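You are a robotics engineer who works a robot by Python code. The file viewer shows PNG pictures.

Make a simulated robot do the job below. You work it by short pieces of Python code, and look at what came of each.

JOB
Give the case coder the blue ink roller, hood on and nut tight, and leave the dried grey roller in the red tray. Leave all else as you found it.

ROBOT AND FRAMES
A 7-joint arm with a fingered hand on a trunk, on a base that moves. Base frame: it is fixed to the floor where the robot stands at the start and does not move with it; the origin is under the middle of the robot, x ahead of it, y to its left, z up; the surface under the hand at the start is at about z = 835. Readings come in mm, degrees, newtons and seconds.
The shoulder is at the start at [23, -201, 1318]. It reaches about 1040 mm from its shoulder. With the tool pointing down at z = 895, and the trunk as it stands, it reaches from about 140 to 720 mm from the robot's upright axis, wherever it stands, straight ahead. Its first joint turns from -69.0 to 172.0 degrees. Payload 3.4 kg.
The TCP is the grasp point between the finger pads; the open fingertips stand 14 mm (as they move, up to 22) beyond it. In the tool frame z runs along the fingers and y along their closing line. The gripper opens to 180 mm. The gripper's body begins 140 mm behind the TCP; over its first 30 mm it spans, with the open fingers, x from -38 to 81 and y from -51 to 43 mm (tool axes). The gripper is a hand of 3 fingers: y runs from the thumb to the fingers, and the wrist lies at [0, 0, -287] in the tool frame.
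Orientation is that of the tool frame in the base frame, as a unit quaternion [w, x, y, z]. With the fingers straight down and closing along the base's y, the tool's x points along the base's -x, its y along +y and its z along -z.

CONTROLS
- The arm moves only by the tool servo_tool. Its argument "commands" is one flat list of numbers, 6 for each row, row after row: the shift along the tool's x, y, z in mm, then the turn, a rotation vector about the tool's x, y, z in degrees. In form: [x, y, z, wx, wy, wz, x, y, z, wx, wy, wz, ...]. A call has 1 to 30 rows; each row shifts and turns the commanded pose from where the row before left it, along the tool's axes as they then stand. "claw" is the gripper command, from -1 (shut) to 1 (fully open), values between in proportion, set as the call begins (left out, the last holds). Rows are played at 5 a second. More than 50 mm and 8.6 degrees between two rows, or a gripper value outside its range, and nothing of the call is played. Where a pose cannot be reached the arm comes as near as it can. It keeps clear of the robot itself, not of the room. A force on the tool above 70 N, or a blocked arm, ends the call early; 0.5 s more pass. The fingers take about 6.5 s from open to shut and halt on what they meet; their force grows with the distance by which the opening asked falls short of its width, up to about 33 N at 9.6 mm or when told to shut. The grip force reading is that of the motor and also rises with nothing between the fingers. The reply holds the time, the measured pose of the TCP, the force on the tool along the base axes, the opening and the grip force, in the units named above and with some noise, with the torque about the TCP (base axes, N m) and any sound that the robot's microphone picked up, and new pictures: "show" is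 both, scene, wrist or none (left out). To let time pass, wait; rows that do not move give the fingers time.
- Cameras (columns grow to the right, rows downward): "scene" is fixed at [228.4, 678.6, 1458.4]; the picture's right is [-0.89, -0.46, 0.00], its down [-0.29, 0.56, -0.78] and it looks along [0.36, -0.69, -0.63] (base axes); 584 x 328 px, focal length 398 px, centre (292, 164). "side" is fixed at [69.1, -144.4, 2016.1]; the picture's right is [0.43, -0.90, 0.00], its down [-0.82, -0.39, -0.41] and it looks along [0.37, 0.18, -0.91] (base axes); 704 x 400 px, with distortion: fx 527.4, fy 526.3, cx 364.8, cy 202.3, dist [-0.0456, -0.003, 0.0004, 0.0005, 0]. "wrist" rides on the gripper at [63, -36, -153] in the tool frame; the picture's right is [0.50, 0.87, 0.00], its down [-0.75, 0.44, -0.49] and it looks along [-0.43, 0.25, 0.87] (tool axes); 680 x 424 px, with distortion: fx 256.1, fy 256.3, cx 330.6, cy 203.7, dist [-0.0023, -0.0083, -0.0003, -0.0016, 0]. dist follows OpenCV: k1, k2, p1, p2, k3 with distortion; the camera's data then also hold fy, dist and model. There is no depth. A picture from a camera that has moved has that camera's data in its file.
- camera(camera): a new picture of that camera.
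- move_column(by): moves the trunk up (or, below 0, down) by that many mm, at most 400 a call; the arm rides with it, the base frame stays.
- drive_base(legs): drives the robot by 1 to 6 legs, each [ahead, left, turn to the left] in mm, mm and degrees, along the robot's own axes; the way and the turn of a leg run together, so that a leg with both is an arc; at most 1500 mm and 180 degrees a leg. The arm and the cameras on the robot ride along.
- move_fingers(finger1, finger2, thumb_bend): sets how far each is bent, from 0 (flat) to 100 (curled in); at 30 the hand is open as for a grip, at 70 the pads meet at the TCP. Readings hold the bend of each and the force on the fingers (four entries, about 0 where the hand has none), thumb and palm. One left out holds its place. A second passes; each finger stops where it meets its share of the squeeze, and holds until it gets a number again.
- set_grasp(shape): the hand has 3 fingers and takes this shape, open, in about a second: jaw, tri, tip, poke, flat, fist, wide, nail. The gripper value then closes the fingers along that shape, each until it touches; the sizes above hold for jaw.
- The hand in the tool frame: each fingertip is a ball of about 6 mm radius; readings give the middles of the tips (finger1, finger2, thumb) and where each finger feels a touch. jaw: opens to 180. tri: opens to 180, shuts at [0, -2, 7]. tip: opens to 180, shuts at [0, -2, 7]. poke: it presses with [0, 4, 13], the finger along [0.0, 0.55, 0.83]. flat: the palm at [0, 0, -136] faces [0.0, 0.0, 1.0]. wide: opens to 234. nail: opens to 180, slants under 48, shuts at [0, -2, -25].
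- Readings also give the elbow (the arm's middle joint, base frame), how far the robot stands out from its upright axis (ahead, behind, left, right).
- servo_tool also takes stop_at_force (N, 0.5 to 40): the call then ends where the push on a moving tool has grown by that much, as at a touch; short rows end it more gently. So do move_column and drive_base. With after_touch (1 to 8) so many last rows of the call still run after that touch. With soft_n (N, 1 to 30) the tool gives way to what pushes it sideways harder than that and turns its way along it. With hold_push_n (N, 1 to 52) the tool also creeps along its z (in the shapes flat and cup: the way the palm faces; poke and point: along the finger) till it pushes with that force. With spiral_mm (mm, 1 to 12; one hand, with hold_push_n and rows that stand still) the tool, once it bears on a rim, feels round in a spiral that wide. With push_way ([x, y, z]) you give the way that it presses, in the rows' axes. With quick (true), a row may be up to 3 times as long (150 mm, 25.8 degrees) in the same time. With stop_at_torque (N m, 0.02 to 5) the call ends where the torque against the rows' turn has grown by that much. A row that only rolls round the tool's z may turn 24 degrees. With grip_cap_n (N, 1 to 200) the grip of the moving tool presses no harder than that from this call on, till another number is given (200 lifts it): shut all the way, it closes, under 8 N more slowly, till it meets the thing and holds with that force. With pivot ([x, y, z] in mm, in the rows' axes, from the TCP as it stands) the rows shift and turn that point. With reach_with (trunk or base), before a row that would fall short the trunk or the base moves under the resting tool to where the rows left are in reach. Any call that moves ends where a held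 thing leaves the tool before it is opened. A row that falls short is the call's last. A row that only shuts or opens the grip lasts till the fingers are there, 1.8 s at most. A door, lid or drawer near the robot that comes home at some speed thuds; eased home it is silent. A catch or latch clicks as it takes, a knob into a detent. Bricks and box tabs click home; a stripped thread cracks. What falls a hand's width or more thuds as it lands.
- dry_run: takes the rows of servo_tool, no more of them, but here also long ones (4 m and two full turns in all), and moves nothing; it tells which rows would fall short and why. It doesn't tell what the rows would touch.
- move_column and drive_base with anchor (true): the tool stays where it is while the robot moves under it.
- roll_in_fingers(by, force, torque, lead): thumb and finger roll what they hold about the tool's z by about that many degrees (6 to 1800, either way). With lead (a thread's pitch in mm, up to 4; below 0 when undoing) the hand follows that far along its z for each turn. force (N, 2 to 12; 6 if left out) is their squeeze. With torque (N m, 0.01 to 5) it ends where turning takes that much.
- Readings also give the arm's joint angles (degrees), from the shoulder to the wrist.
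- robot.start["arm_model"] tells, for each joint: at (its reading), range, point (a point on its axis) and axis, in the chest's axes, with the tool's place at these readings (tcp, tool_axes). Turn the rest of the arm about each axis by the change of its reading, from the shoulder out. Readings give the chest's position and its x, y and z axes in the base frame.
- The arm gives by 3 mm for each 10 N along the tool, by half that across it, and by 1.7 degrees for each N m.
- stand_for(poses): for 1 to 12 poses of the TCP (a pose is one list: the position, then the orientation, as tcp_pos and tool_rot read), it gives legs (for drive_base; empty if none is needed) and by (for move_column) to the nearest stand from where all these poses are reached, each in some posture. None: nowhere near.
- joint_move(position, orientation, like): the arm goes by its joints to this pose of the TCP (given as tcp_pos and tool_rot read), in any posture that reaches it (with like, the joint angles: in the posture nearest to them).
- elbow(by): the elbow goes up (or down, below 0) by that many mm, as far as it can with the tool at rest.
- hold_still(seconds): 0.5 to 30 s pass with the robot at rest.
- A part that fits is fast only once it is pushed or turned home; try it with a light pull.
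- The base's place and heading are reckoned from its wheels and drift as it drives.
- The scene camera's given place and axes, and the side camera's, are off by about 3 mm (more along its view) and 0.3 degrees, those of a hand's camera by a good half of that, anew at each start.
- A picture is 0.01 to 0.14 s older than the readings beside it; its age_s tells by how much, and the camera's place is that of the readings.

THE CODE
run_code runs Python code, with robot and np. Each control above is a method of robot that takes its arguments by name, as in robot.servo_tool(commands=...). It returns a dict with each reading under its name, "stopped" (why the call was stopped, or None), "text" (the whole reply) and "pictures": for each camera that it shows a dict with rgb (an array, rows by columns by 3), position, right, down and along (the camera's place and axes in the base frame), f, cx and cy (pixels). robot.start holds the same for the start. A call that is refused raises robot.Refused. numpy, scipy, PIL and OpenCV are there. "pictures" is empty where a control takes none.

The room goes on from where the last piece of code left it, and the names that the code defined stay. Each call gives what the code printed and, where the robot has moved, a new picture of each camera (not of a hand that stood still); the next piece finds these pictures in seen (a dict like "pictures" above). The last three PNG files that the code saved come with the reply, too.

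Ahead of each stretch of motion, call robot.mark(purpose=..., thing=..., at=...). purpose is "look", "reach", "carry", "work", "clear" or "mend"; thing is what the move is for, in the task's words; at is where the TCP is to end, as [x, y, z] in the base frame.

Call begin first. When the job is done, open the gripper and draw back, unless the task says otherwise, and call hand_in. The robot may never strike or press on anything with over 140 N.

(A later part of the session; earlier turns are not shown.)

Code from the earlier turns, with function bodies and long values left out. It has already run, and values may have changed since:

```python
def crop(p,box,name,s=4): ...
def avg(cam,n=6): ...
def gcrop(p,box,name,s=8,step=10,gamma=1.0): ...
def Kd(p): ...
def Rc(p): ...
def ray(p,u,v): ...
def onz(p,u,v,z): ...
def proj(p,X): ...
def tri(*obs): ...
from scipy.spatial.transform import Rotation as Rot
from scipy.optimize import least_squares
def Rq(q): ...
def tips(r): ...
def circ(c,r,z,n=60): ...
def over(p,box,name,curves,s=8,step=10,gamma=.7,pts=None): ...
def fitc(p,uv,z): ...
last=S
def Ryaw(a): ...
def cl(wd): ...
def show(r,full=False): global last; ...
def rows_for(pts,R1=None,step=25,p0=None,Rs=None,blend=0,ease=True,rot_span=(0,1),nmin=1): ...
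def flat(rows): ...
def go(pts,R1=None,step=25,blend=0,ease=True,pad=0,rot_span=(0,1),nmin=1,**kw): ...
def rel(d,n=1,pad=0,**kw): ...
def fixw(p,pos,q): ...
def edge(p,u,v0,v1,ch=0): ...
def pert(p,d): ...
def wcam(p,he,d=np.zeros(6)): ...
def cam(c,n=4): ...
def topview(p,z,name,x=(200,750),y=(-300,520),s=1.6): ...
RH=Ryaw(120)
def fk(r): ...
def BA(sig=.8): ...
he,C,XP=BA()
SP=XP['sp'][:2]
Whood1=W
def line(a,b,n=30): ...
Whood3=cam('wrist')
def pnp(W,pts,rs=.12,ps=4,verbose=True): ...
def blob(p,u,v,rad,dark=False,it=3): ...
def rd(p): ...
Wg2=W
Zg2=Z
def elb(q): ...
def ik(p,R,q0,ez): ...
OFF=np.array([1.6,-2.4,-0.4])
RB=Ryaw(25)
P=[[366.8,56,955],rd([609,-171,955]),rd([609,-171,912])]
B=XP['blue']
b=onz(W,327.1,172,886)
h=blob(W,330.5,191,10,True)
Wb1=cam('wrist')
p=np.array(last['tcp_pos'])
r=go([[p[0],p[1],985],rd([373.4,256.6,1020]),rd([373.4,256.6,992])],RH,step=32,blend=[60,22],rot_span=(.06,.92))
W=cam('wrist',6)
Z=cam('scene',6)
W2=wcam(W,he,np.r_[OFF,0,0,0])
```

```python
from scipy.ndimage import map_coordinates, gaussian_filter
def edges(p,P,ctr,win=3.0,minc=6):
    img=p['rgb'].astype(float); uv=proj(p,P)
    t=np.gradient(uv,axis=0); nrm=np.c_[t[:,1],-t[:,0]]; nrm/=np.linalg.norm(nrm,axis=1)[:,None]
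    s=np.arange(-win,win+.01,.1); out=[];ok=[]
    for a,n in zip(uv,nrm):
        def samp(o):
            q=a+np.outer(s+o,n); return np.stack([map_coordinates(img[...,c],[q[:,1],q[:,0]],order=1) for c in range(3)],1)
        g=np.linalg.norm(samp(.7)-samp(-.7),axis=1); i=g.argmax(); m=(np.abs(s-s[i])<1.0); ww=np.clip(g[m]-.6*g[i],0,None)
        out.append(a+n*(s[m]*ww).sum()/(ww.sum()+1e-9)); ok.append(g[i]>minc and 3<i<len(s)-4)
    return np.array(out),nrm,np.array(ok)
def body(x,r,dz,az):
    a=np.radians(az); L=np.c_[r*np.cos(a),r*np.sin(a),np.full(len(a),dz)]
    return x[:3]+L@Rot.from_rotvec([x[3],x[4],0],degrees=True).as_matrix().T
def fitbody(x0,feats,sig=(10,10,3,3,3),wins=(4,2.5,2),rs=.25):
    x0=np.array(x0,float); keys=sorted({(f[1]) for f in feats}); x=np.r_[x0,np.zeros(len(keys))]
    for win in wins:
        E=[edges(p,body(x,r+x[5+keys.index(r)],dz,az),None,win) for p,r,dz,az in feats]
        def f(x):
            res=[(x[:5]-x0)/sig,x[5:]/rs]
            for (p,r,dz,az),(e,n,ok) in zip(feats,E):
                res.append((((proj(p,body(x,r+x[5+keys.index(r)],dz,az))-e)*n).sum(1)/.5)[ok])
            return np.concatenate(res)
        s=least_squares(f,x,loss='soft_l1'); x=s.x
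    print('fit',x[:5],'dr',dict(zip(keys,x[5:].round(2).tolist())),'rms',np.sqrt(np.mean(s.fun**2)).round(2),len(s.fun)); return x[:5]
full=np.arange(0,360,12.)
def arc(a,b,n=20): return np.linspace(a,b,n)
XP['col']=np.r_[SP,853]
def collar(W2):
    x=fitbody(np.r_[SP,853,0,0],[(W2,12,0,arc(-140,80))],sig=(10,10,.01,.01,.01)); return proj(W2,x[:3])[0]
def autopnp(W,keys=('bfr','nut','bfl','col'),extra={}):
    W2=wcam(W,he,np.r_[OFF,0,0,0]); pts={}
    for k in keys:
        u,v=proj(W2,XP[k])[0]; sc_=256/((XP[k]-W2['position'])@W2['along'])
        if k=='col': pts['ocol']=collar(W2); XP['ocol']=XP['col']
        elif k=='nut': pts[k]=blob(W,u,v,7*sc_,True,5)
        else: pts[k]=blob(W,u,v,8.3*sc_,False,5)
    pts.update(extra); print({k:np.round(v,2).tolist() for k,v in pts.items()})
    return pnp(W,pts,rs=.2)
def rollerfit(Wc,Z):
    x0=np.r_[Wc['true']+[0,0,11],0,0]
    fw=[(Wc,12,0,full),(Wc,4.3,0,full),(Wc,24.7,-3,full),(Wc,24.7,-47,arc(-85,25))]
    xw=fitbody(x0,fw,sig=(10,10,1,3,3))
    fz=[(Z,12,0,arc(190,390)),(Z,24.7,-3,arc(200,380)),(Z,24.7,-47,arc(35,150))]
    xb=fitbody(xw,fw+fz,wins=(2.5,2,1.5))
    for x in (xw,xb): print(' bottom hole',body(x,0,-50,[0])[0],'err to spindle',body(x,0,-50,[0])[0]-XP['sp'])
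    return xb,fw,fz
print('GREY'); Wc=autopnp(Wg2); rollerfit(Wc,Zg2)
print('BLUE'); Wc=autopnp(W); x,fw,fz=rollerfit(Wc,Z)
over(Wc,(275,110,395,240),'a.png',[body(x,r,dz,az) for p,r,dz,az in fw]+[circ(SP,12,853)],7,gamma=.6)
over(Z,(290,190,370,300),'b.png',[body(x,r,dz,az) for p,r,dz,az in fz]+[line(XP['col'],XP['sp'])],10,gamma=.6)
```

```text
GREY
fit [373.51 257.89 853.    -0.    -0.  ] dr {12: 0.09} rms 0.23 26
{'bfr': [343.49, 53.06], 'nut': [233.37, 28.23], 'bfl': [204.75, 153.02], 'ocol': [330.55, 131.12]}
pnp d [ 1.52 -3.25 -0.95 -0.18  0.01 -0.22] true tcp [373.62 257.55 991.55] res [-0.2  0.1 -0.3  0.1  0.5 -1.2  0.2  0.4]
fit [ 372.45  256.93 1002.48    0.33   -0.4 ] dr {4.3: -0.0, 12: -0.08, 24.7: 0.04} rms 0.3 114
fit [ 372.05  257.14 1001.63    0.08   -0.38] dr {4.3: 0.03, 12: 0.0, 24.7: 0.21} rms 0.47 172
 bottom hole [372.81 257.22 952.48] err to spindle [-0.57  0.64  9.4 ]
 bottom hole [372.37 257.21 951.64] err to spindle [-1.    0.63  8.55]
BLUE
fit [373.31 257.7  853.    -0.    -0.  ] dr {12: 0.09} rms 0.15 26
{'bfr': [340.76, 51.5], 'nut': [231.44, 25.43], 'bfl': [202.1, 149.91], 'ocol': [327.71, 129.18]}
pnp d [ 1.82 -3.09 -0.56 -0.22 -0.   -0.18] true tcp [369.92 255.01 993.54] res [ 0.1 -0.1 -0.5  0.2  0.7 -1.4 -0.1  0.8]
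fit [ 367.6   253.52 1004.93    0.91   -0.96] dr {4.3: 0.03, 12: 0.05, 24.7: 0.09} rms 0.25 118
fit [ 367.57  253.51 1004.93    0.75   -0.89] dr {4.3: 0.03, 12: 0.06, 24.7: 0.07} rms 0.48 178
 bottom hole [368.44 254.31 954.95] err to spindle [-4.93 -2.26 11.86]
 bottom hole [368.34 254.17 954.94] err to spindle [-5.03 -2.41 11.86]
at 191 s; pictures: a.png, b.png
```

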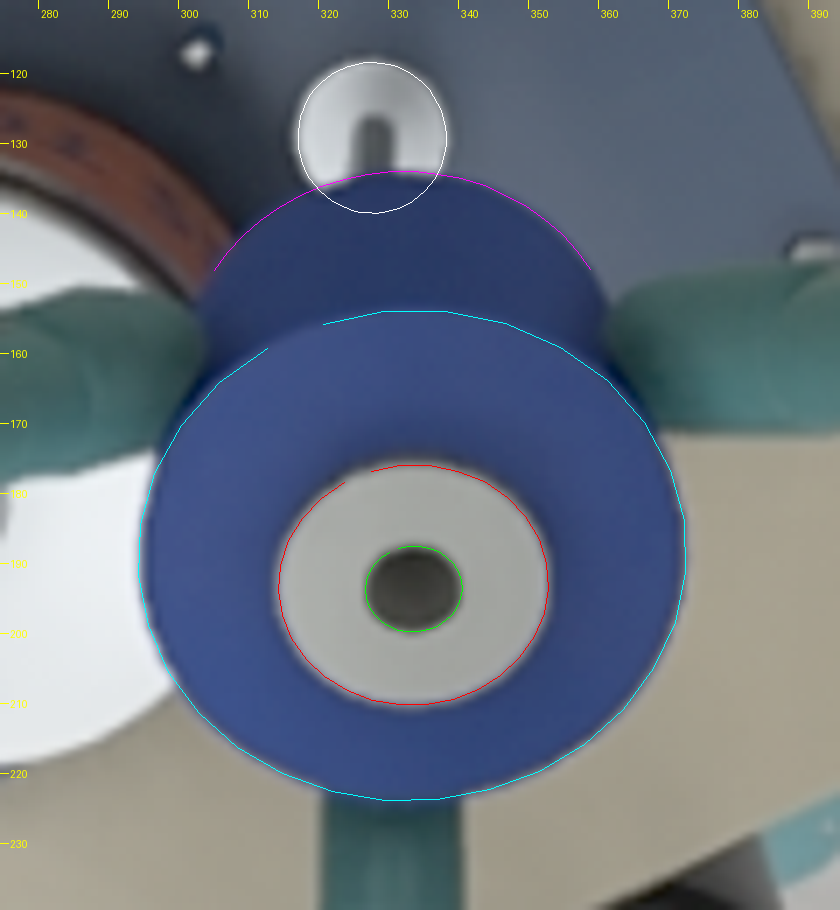

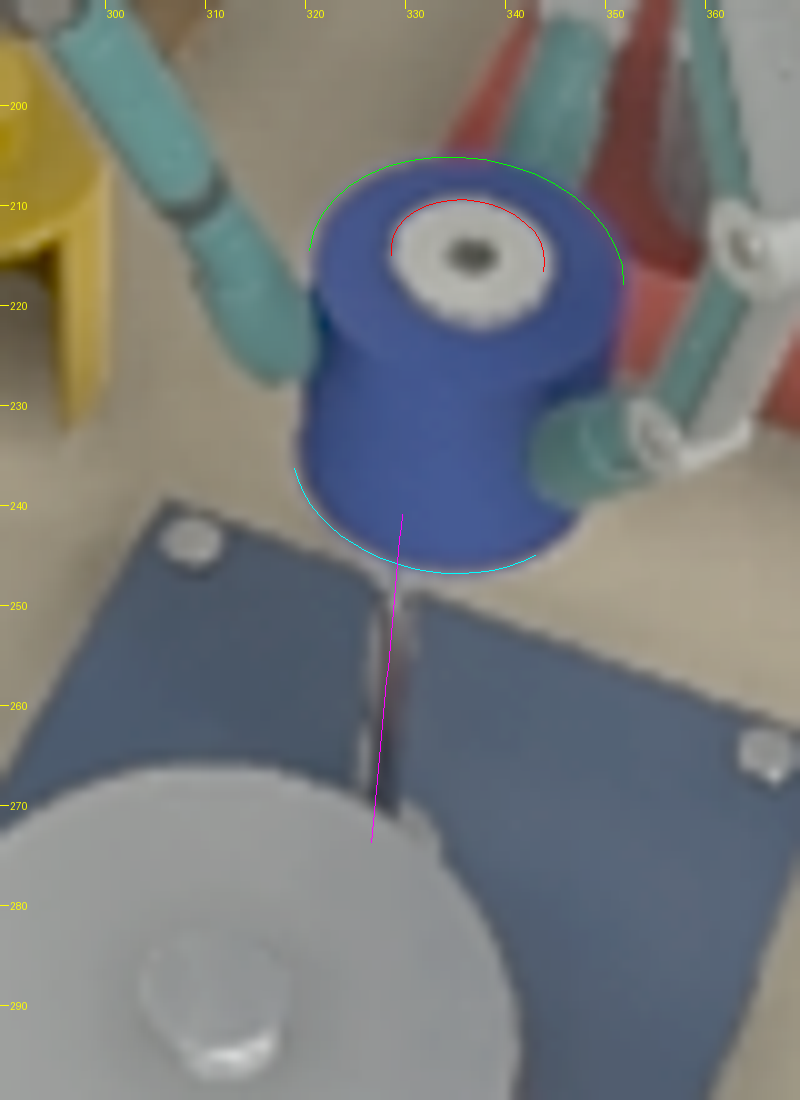

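```python
OFF=np.array([1.7,-3.0,-0.6])
def nudge(d,rv=(0,0,0),about=(0,0,0),n=3,pad=1,**kw):
    # shift a point (offset 'about' from the TCP, base axes) by d while turning by rv (base axes)
    R=Rq(last['tool_rot']); Q=Rot.from_rotvec(rv,degrees=True).as_matrix(); a=np.array(about,float)
    dt=np.array(d)+a-Q@a
    rows=[[*(R.T@dt/n),*(R.T@np.array(rv,float)/n)]]*n+[[0]*6]*pad
    r=robot.servo_tool(commands=flat(rows),**kw); show(r); return r
r=nudge([5.0,2.4,-8.5],[-.7,.8,0],[0,0,-39])
W=cam('wrist',6);Z=cam('scene',6)
Wc=autopnp(W); x,fw,fz=rollerfit(Wc,Z)
over(Wc,(275,110,395,240),'a.png',[body(x,r,dz,az) for p,r,dz,az in fw]+[circ(SP,12,853)],7,gamma=.6)
over(Z,(290,190,370,300),'b.png',[body(x,r,dz,az) for p,r,dz,az in fz]+[line(XP['col'],XP['sp']+[0,0,55])],10,gamma=.6)
```

```text
t 192.4 stop None | pos [372.9, 258.7, 985.3] rot [0.28, 0.83, 120.25] F [0.5, 0.4, -0.5] M [0.0, 0.04, 0.01] w 43.7 g 10.1 ff [10.0, 9.6, 0.1, 0.0, 10.0, 0.0] tips [[24.6, 13.3, 6.8], [-24.2, 13.9, 7.4], [0.5, -26.0, 7.0]] {'touch': [[22.5, 12.1, 6.7], [-21.2, 12.8, 7.4], [0.5, -22.9, 7.0]]}
fit [372.89 255.39 853.    -0.     0.  ] dr {12: 0.05} rms 0.62 25
{'bfr': [342.92, 54.65], 'nut': [229.99, 27.93], 'bfl': [199.94, 155.63], 'ocol': [329.41, 133.84]}
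pnp d [ 2.26 -1.43 -0.72 -0.22 -0.01 -0.22] true tcp [375.16 257.27 984.58] res [ 0.2  0.  -0.6  0.2  0.7 -1.4 -0.2  0.5]
fit [373.16 256.04 995.9    0.03  -0.07] dr {4.3: 0.0, 12: 0.04, 24.7: 0.11} rms 0.26 118
fit [373.2  255.99 996.06  -0.05  -0.03] dr {4.3: -0.0, 12: 0.05, 24.7: 0.07} rms 0.45 178
 bottom hole [373.22 256.07 945.9 ] err to spindle [-0.15 -0.51  2.82]
 bottom hole [373.23 255.95 946.06] err to spindle [-0.14 -0.63  2.98]
at 192 s; pictures: scene, wrist, side, a.png, b.png
```

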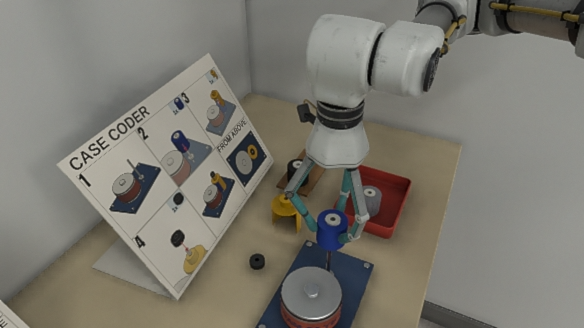

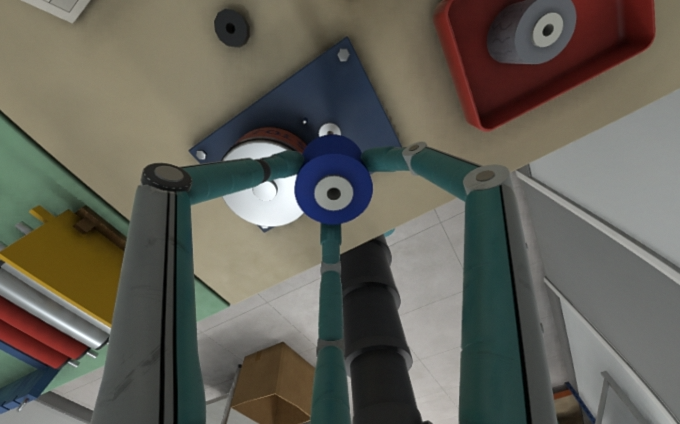

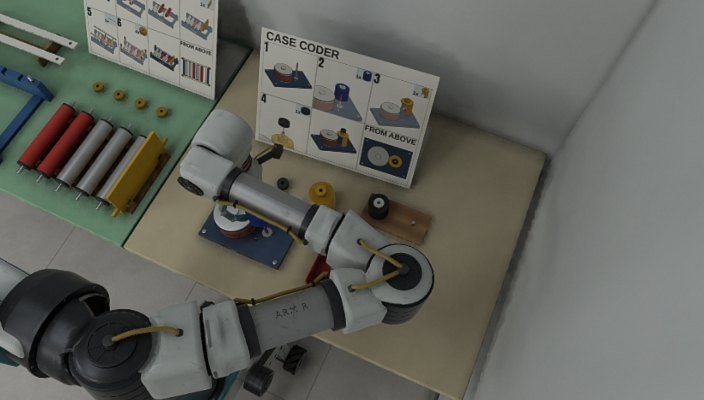

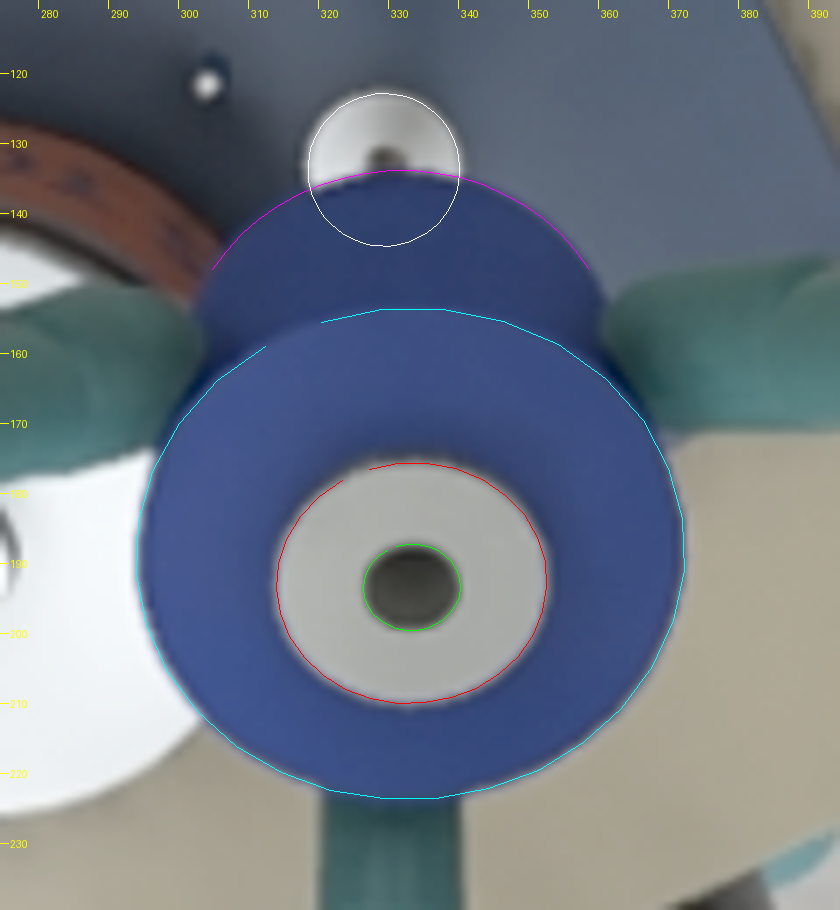

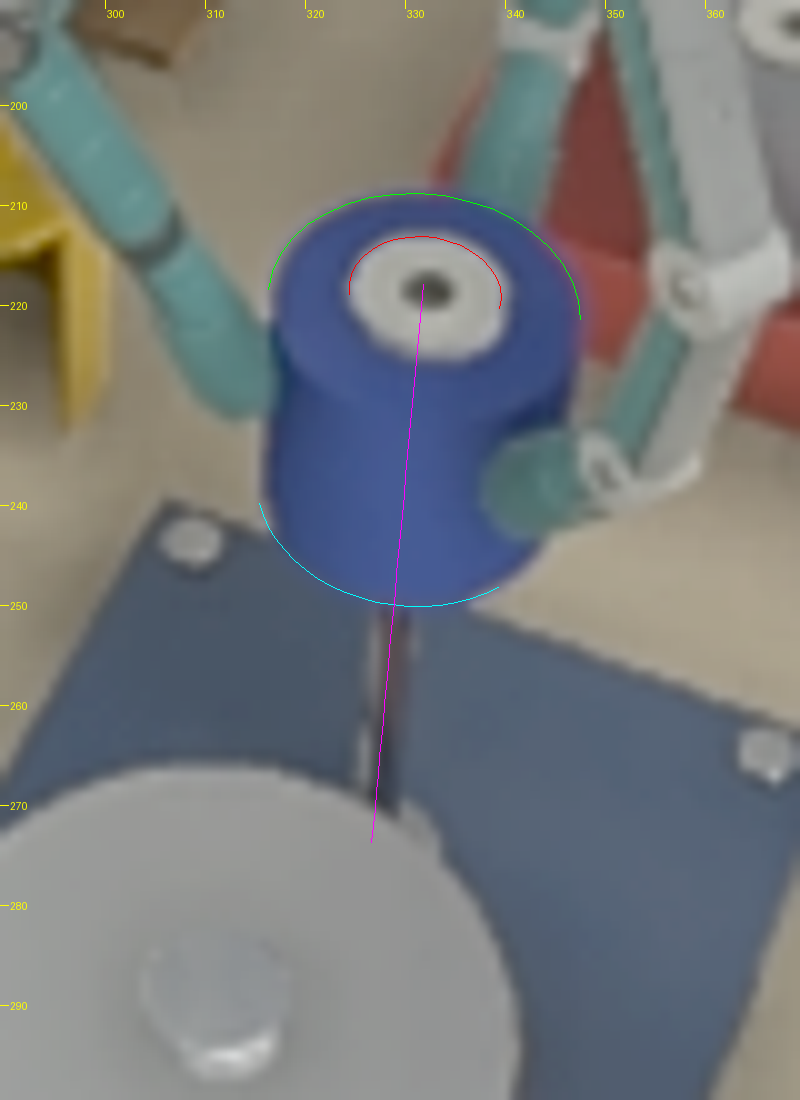

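```python
def seq(ds,**kw):
    R=Rq(last['tool_rot']); r=robot.servo_tool(commands=flat([[*(R.T@np.array(d,float)),0,0,0] for d in ds]),**kw); show(r); return r
r=seq([[.25,.5,-1.5]]+[[0,0,-1.5]]*6+[[0,0,-3]]*4,stop_at_force=3.5)
if r['stopped'] is None and r['tcp_pos'][2]<967:
    r=seq([[0,0,-5]]*13+[[0,0,-2]]*7,stop_at_force=4)
W=cam('wrist',6);Z=cam('scene',6)
gcrop(W,(275,110,395,240),'a.png',7,gamma=.6)
gcrop(Z,(290,190,370,300),'b.png',10,gamma=.7)
```

```text
t 195.0 stop None | pos [375.1, 260.5, 963.2] rot [0.42, 0.69, 120.25] F [-0.7, 0.2, -1.4] M [0.05, 0.01, -0.02] w 43.7 g 10.0 ff [9.9, 9.5, 0.0, 0.0, 10.1, 0.0] tips [[24.6, 13.3, 6.8], [-24.2, 13.9, 7.4], [0.5, -26.0, 7.0]] {'touch': [[23.2, 11.5, 7.4], [-21.4, 12.6, 6.8], [0.2, -23.3, 7.1]]}
t 199.4 stop stopped in row 19: the force on the tool changed by as much as was asked; the commanded pose now lies on the row's line, as far along as the tool got | pos [375.3, 260.2, 890.2] rot [0.42, 0.69, 120.25] F [-1.6, 1.2, 1.5] M [0.0, 0.0, 0.01] w 44.1 g 10.1 ff [10.5, 10.3, 0.1, 0.1, 9.5, 0.0] tips [[24.6, 13.3, 6.8], [-25.5, 13.9, 7.6], [0.5, -26.0, 7.0]] {'touch': [[22.6, 11.5, 6.8], [-20.6, 12.7, 7.0], [-0.1, -22.4, 7.4]]}
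at 199 s; pictures: scene, wrist, side, a.png, b.png
```

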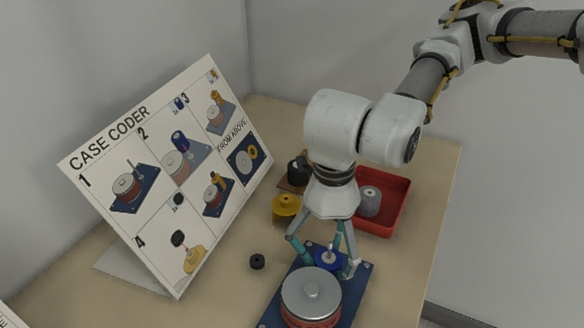

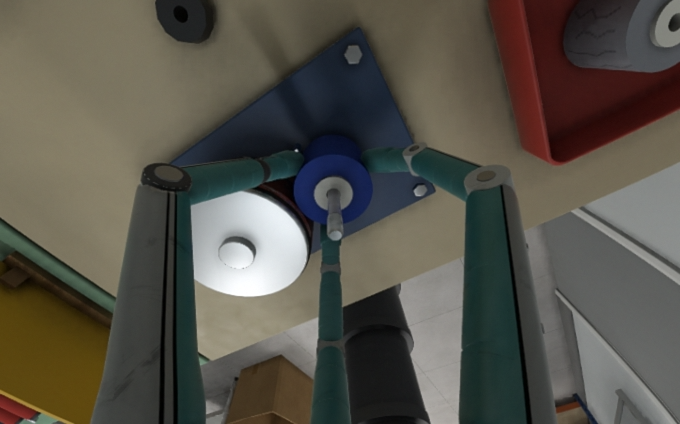

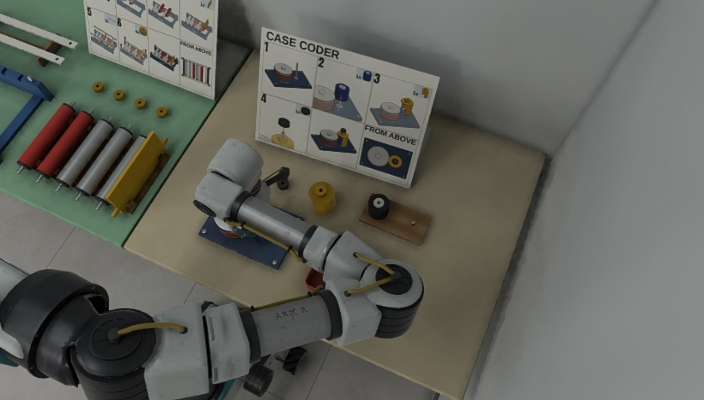

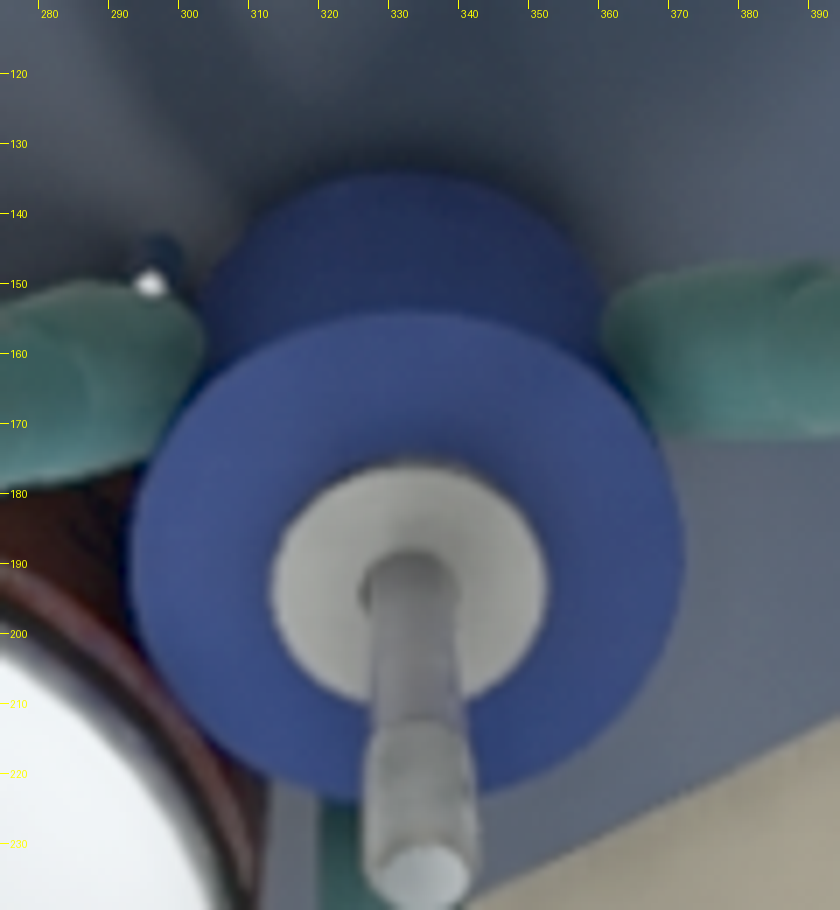

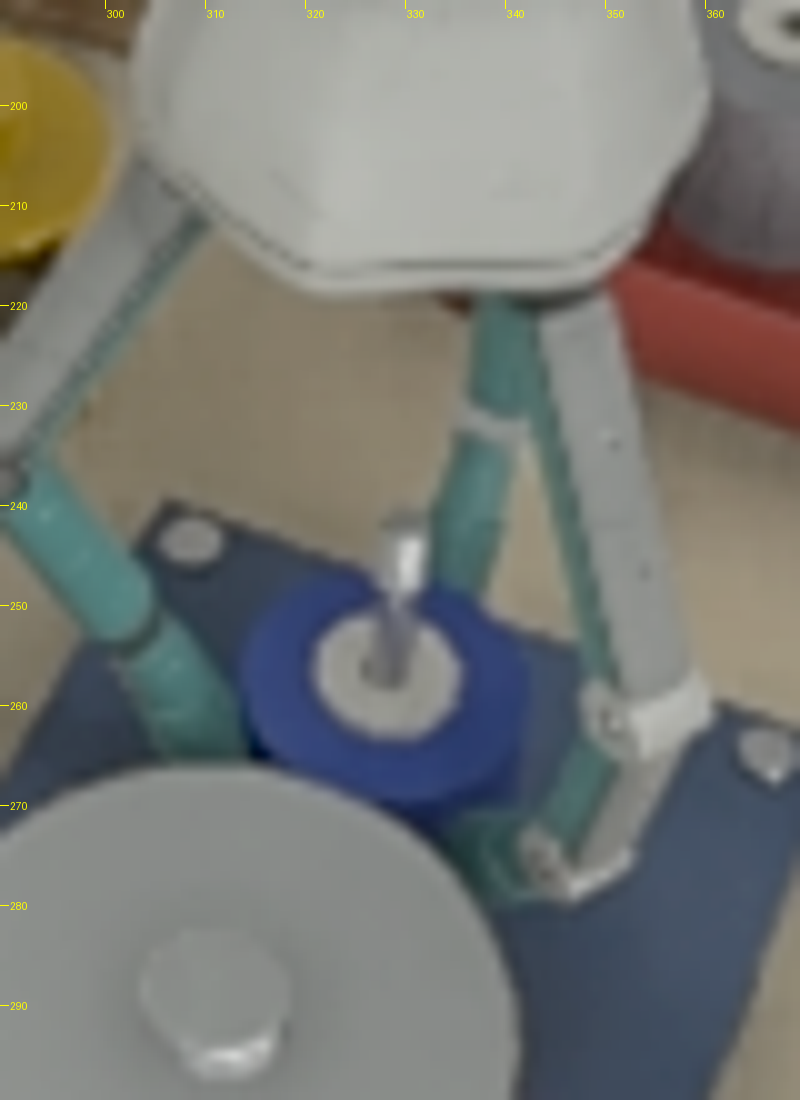

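```python
robot.mark(purpose='clear',thing='blue ink roller',at=[373.4,256.6,975])
r=robot.servo_tool(commands=[0]*6,claw=cl(62)); show(r)
robot.mark(purpose='reach',thing='hood',at=[500.5,172,917])
p=np.array(last['tcp_pos'])
r=go([[p[0]-1,p[1],990],rd([501,172,985]),rd([501,172,932])],RH,step=28,blend=[25,35])
W=cam('wrist',6);Z=cam('scene',6)
def hoodfit(Wc,x0,Z=None,sig=(10,10,1,3,3),skirt=arc(-85,15),disc=arc(-80,15),wins=(4,2.5,2)):
    fw=[(Wc,13,0,arc(-85,10,14)),(Wc,13,0,arc(50,110,8)),(Wc,13,0,arc(190,250,8)),(Wc,4.4,0,arc(20,280)),(Wc,29.8,-14,disc),(Wc,29.3,-81.5,skirt)]
    fz=[] if Z is None else [(Z,4.4,0,full),(Z,29.8,-18,arc(60,140))]
    x=fitbody(x0,fw,sig=sig,wins=wins)
    return x,fw,fz
print('ref at release'); xr,fw,_=hoodfit(Whood3,np.r_[Whood3['tcp'],0,0],sig=(10,10,1,.3,.3)); print(xr[:3]-Whood3['tcp'])
print('ref at first grip'); xg,fw,_=hoodfit(Whood1,np.r_[Whood1['tcp'],0,0]); print(xg[:3]-Whood1['tcp'])
h=blob(W,330,176,10,True,6); print(h)
x,fw,_=hoodfit(W,np.r_[onz(W,*h,917),0,0],sig=(10,10,.7,.3,.3)); print(x[:3]-W['tcp'])
over(W,(275,100,395,230),'a.png',[body(x,r,dz,az) for p,r,dz,az in fw],7,gamma=.6)
gcrop(Z,(250,170,370,290),'b.png',9,gamma=.7)
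```

```text
t 200.7 stop None | pos [375.8, 259.9, 889.8] rot [0.28, 0.83, 120.25] F [0.2, -0.4, -0.5] M [0.02, 0.04, 0.0] w 61.8 g 0.1 ff [0.0, 0.0, 0.0, 0.1, 0.1, 0.0] tips [[31.8, 18.2, 7.1], [-31.9, 18.9, 6.8], [-0.2, -36.6, 6.4]] {}
t 204.6 stop None | pos [498.7, 175.7, 931.3] rot [0.14, 0.14, 120.25] F [0.0, -0.1, -0.4] M [0.03, 0.03, -0.02] w 62.2 g 0.2 ff [0.0, 0.1, 0.1, 0.0, 0.0, 0.0] tips [[31.8, 18.2, 7.1], [-31.9, 18.9, 6.8], [-0.2, -36.6, 6.4]] {}
ref at release
fit [499.97 173.13 917.02  -0.15  -0.01] dr {4.4: 0.03, 13: -0.05, 29.3: 0.14, 29.8: 0.03} rms 0.29 97
[-0.73  0.63  0.42]
ref at first grip
fit [370.78 255.25 972.37  -0.75  -1.17] dr {4.4: 0.06, 13: 0.03, 29.3: -0.06, 29.8: -0.08} rms 0.72 94
[-0.92  0.35 -0.13]
[326.38 174.39]
fit [500.71 177.22 916.56   0.05   0.2 ] dr {4.4: -0.01, 13: -0.15, 29.3: -0.0, 29.8: -0.14} rms 0.47 97
[  2.01   1.52 -14.74]
at 205 s; pictures: scene, wrist, side, a.png, b.png
```

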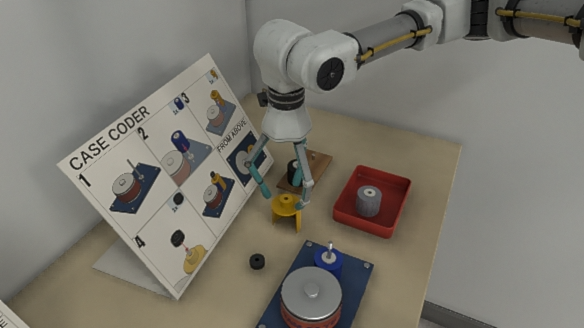

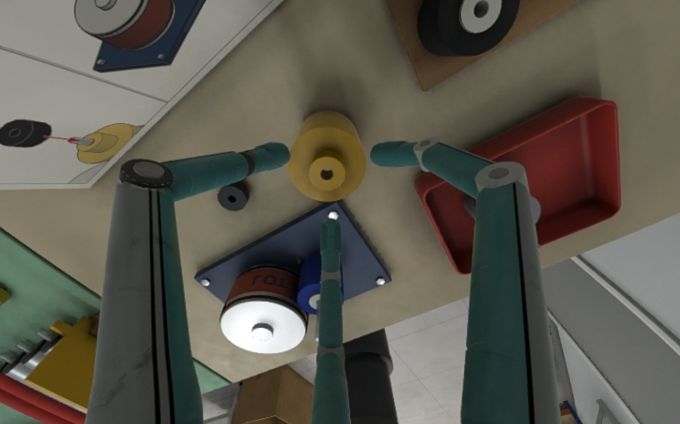

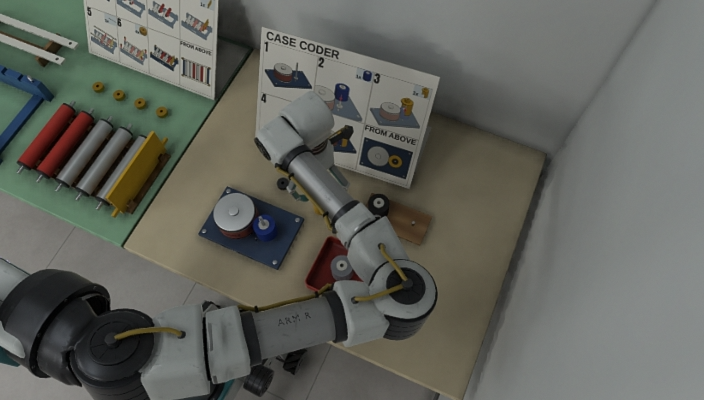

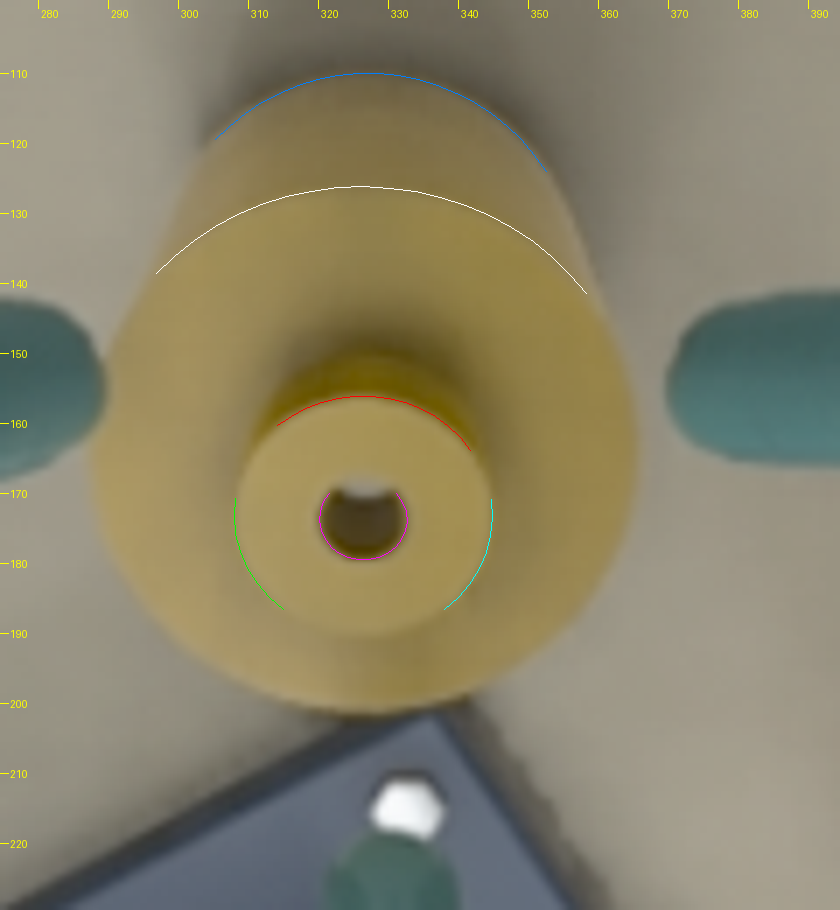

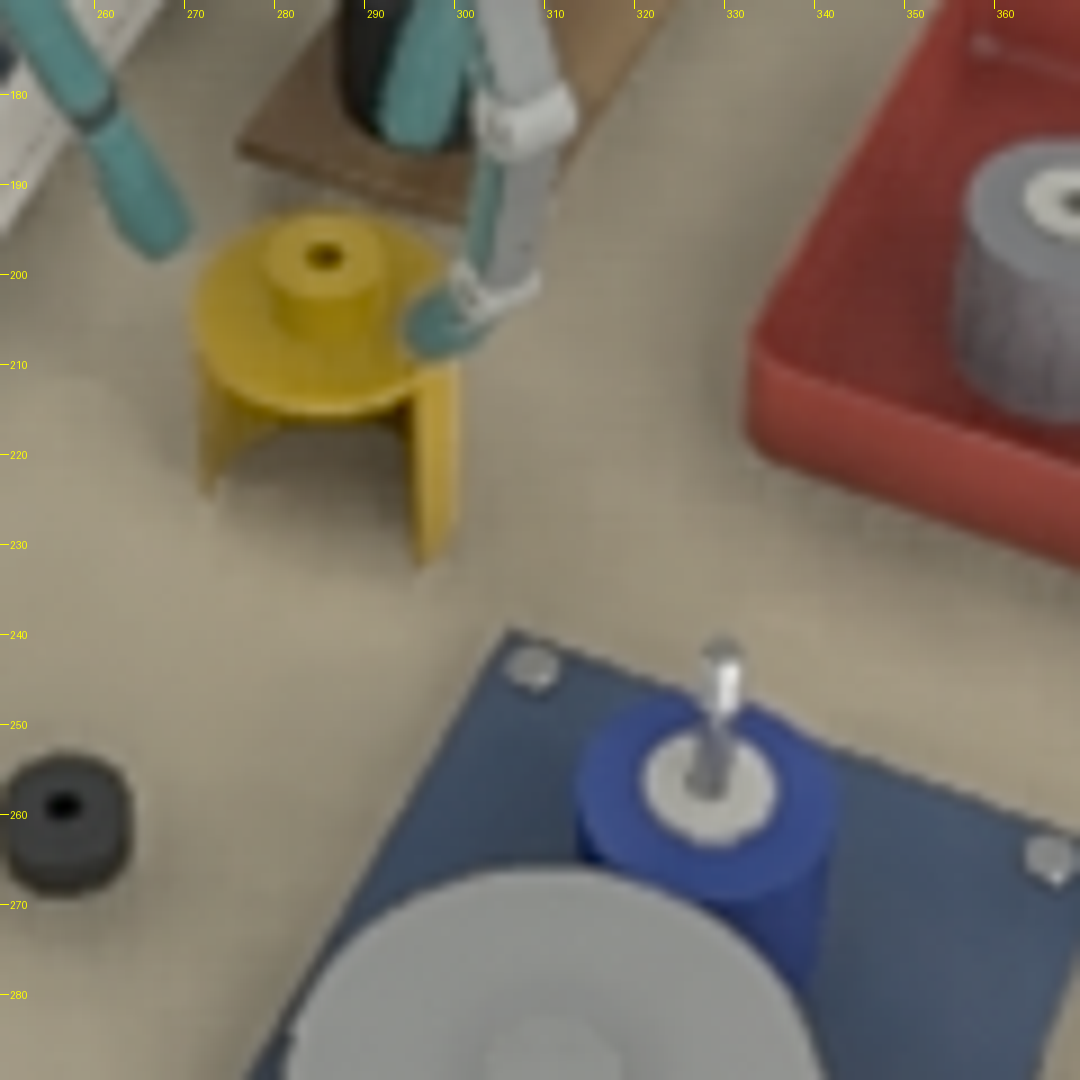

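```python
r=nudge([2.8,1.0,-14.6],claw=cl(34),n=4,pad=2)
W=cam('wrist',4); h=blob(W,330,185,10,True,6); print(h)
x,fw,_=hoodfit(W,np.r_[onz(W,h[0],h[1]-.8,W['tcp'][2]),0,0],sig=(10,10,.7,.3,.3)); e=x[:3]-W['tcp']; print(e)
gcrop(W,(275,100,395,230),'a.png',7,gamma=.6)
if np.linalg.norm(e[:2]-[-.6,.4])<1.5:
    r=robot.servo_tool(commands=[0]*6*5,claw=-1,grip_cap_n=12); show(r)
    W=cam('wrist',4); Z=cam('scene',4); x,fw,_=hoodfit(W,np.r_[W['tcp']+[-.8,.5,0],0,0]); print(x[:3]-W['tcp'])
    over(W,(275,100,395,230),'b.png',[body(x,r,dz,az) for p,r,dz,az in fw],7,gamma=.6)
    gcrop(Z,(250,170,370,290),'c.png',9,gamma=.7)
```

```text
t 206.1 stop None | pos [501.0, 175.4, 919.4] rot [0.14, 0.14, 120.25] F [0.0, 0.0, 0.6] M [-0.02, 0.04, 0.01] w 33.1 g 0.0 ff [0.0, 0.0, 0.1, 0.1, 0.0, 0.1] tips [[19.6, 11.5, 6.7], [-19.3, 10.7, 7.3], [-0.5, -23.2, 7.0]] {}
[328.11 182.74]
fit [502.24 175.91 918.77   0.03   0.25] dr {4.4: -0.01, 13: -0.15, 29.3: -0.01, 29.8: -0.24} rms 0.28 97
[ 1.24  0.51 -0.63]
at 206 s; pictures: scene, wrist, side, a.png
```

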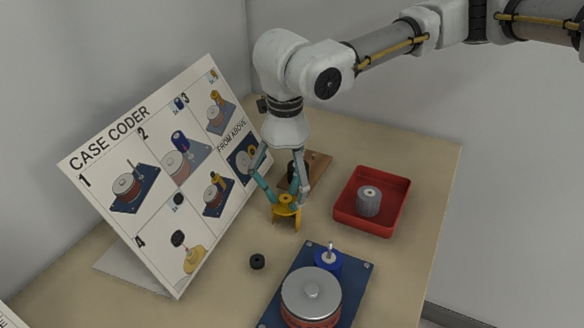

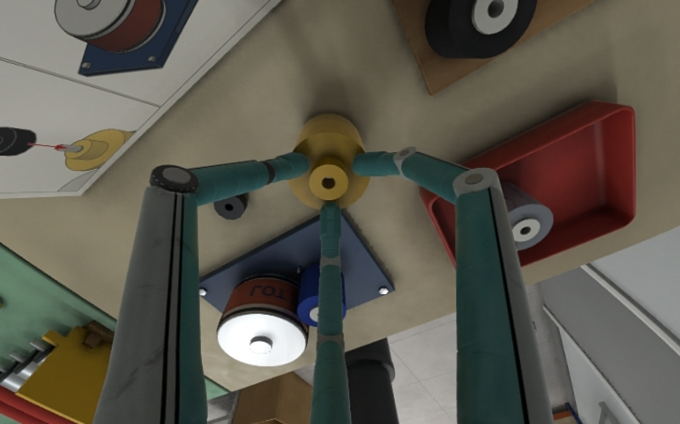

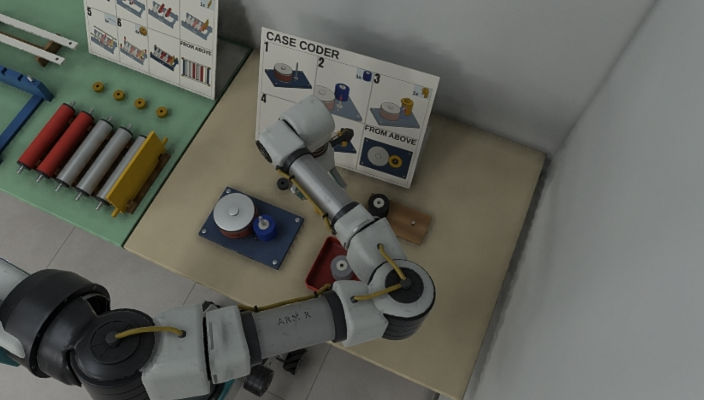

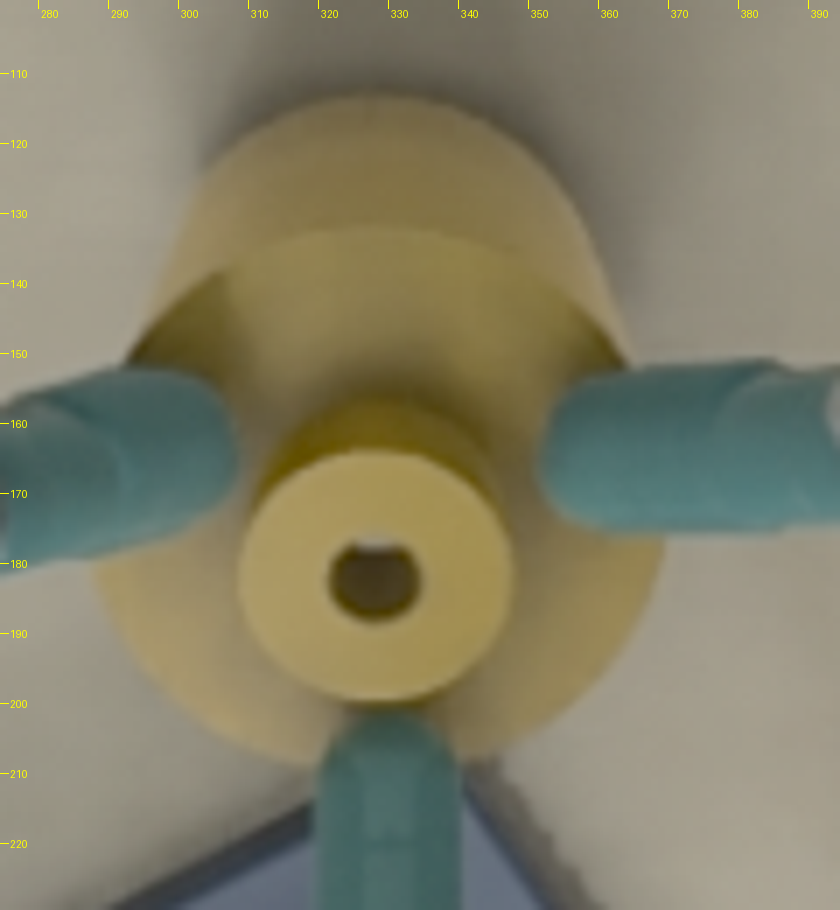

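```python
r=nudge([1.6,0.1,-1.0],n=1,pad=0)
W=cam('wrist',2); print(blob(W,330,185,10,True,6),'ref',blob(Whood3,330,185,10,True,6))
r=robot.servo_tool(commands=[0]*6*5,claw=-1,grip_cap_n=12); show(r)
W=cam('wrist',4); Z=cam('scene',4); x,fw,_=hoodfit(W,np.r_[W['tcp']+[-.8,.5,0],0,0]); print(x[:3]-W['tcp'])
over(W,(275,100,395,230),'b.png',[body(x,r,dz,az) for p,r,dz,az in fw],7,gamma=.6)
gcrop(Z,(250,170,370,290),'c.png',9,gamma=.7)
```

```text
t 206.5 stop None | pos [501.6, 177.0, 918.3] rot [0.14, 0.14, 120.25] F [0.2, -0.2, -1.0] M [0.02, -0.01, -0.01] w 33.6 g 0.1 ff [0.0, 0.0, 0.0, 0.1, 0.0, 0.1] tips [[19.6, 11.5, 6.7], [-19.3, 10.7, 7.3], [-0.2, -24.3, 7.0]] {}
[329.49 184.25] ref [329.4  185.81]
t 208.5 stop None | pos [501.7, 176.9, 918.2] rot [0.14, 0.14, 120.25] F [0.6, 0.1, 0.2] M [-0.01, 0.02, -0.02] w 22.2 g 8.1 ff [7.5, 7.4, 0.0, 0.0, 8.7, 0.1] tips [[13.0, 9.2, 7.3], [-14.6, 8.5, 6.9], [1.0, -16.2, 7.0]] {'touch': [[11.4, 6.0, 7.2], [-11.0, 6.7, 6.4], [0.2, -12.1, 7.3]]}
fit [501.11 177.62 917.79   0.53  -0.37] dr {4.4: -0.02, 13: -0.07, 29.3: 0.06, 29.8: -0.14} rms 0.23 96
[-0.59  0.72 -0.41]
at 209 s; pictures: scene, wrist, side, b.png, c.png
```

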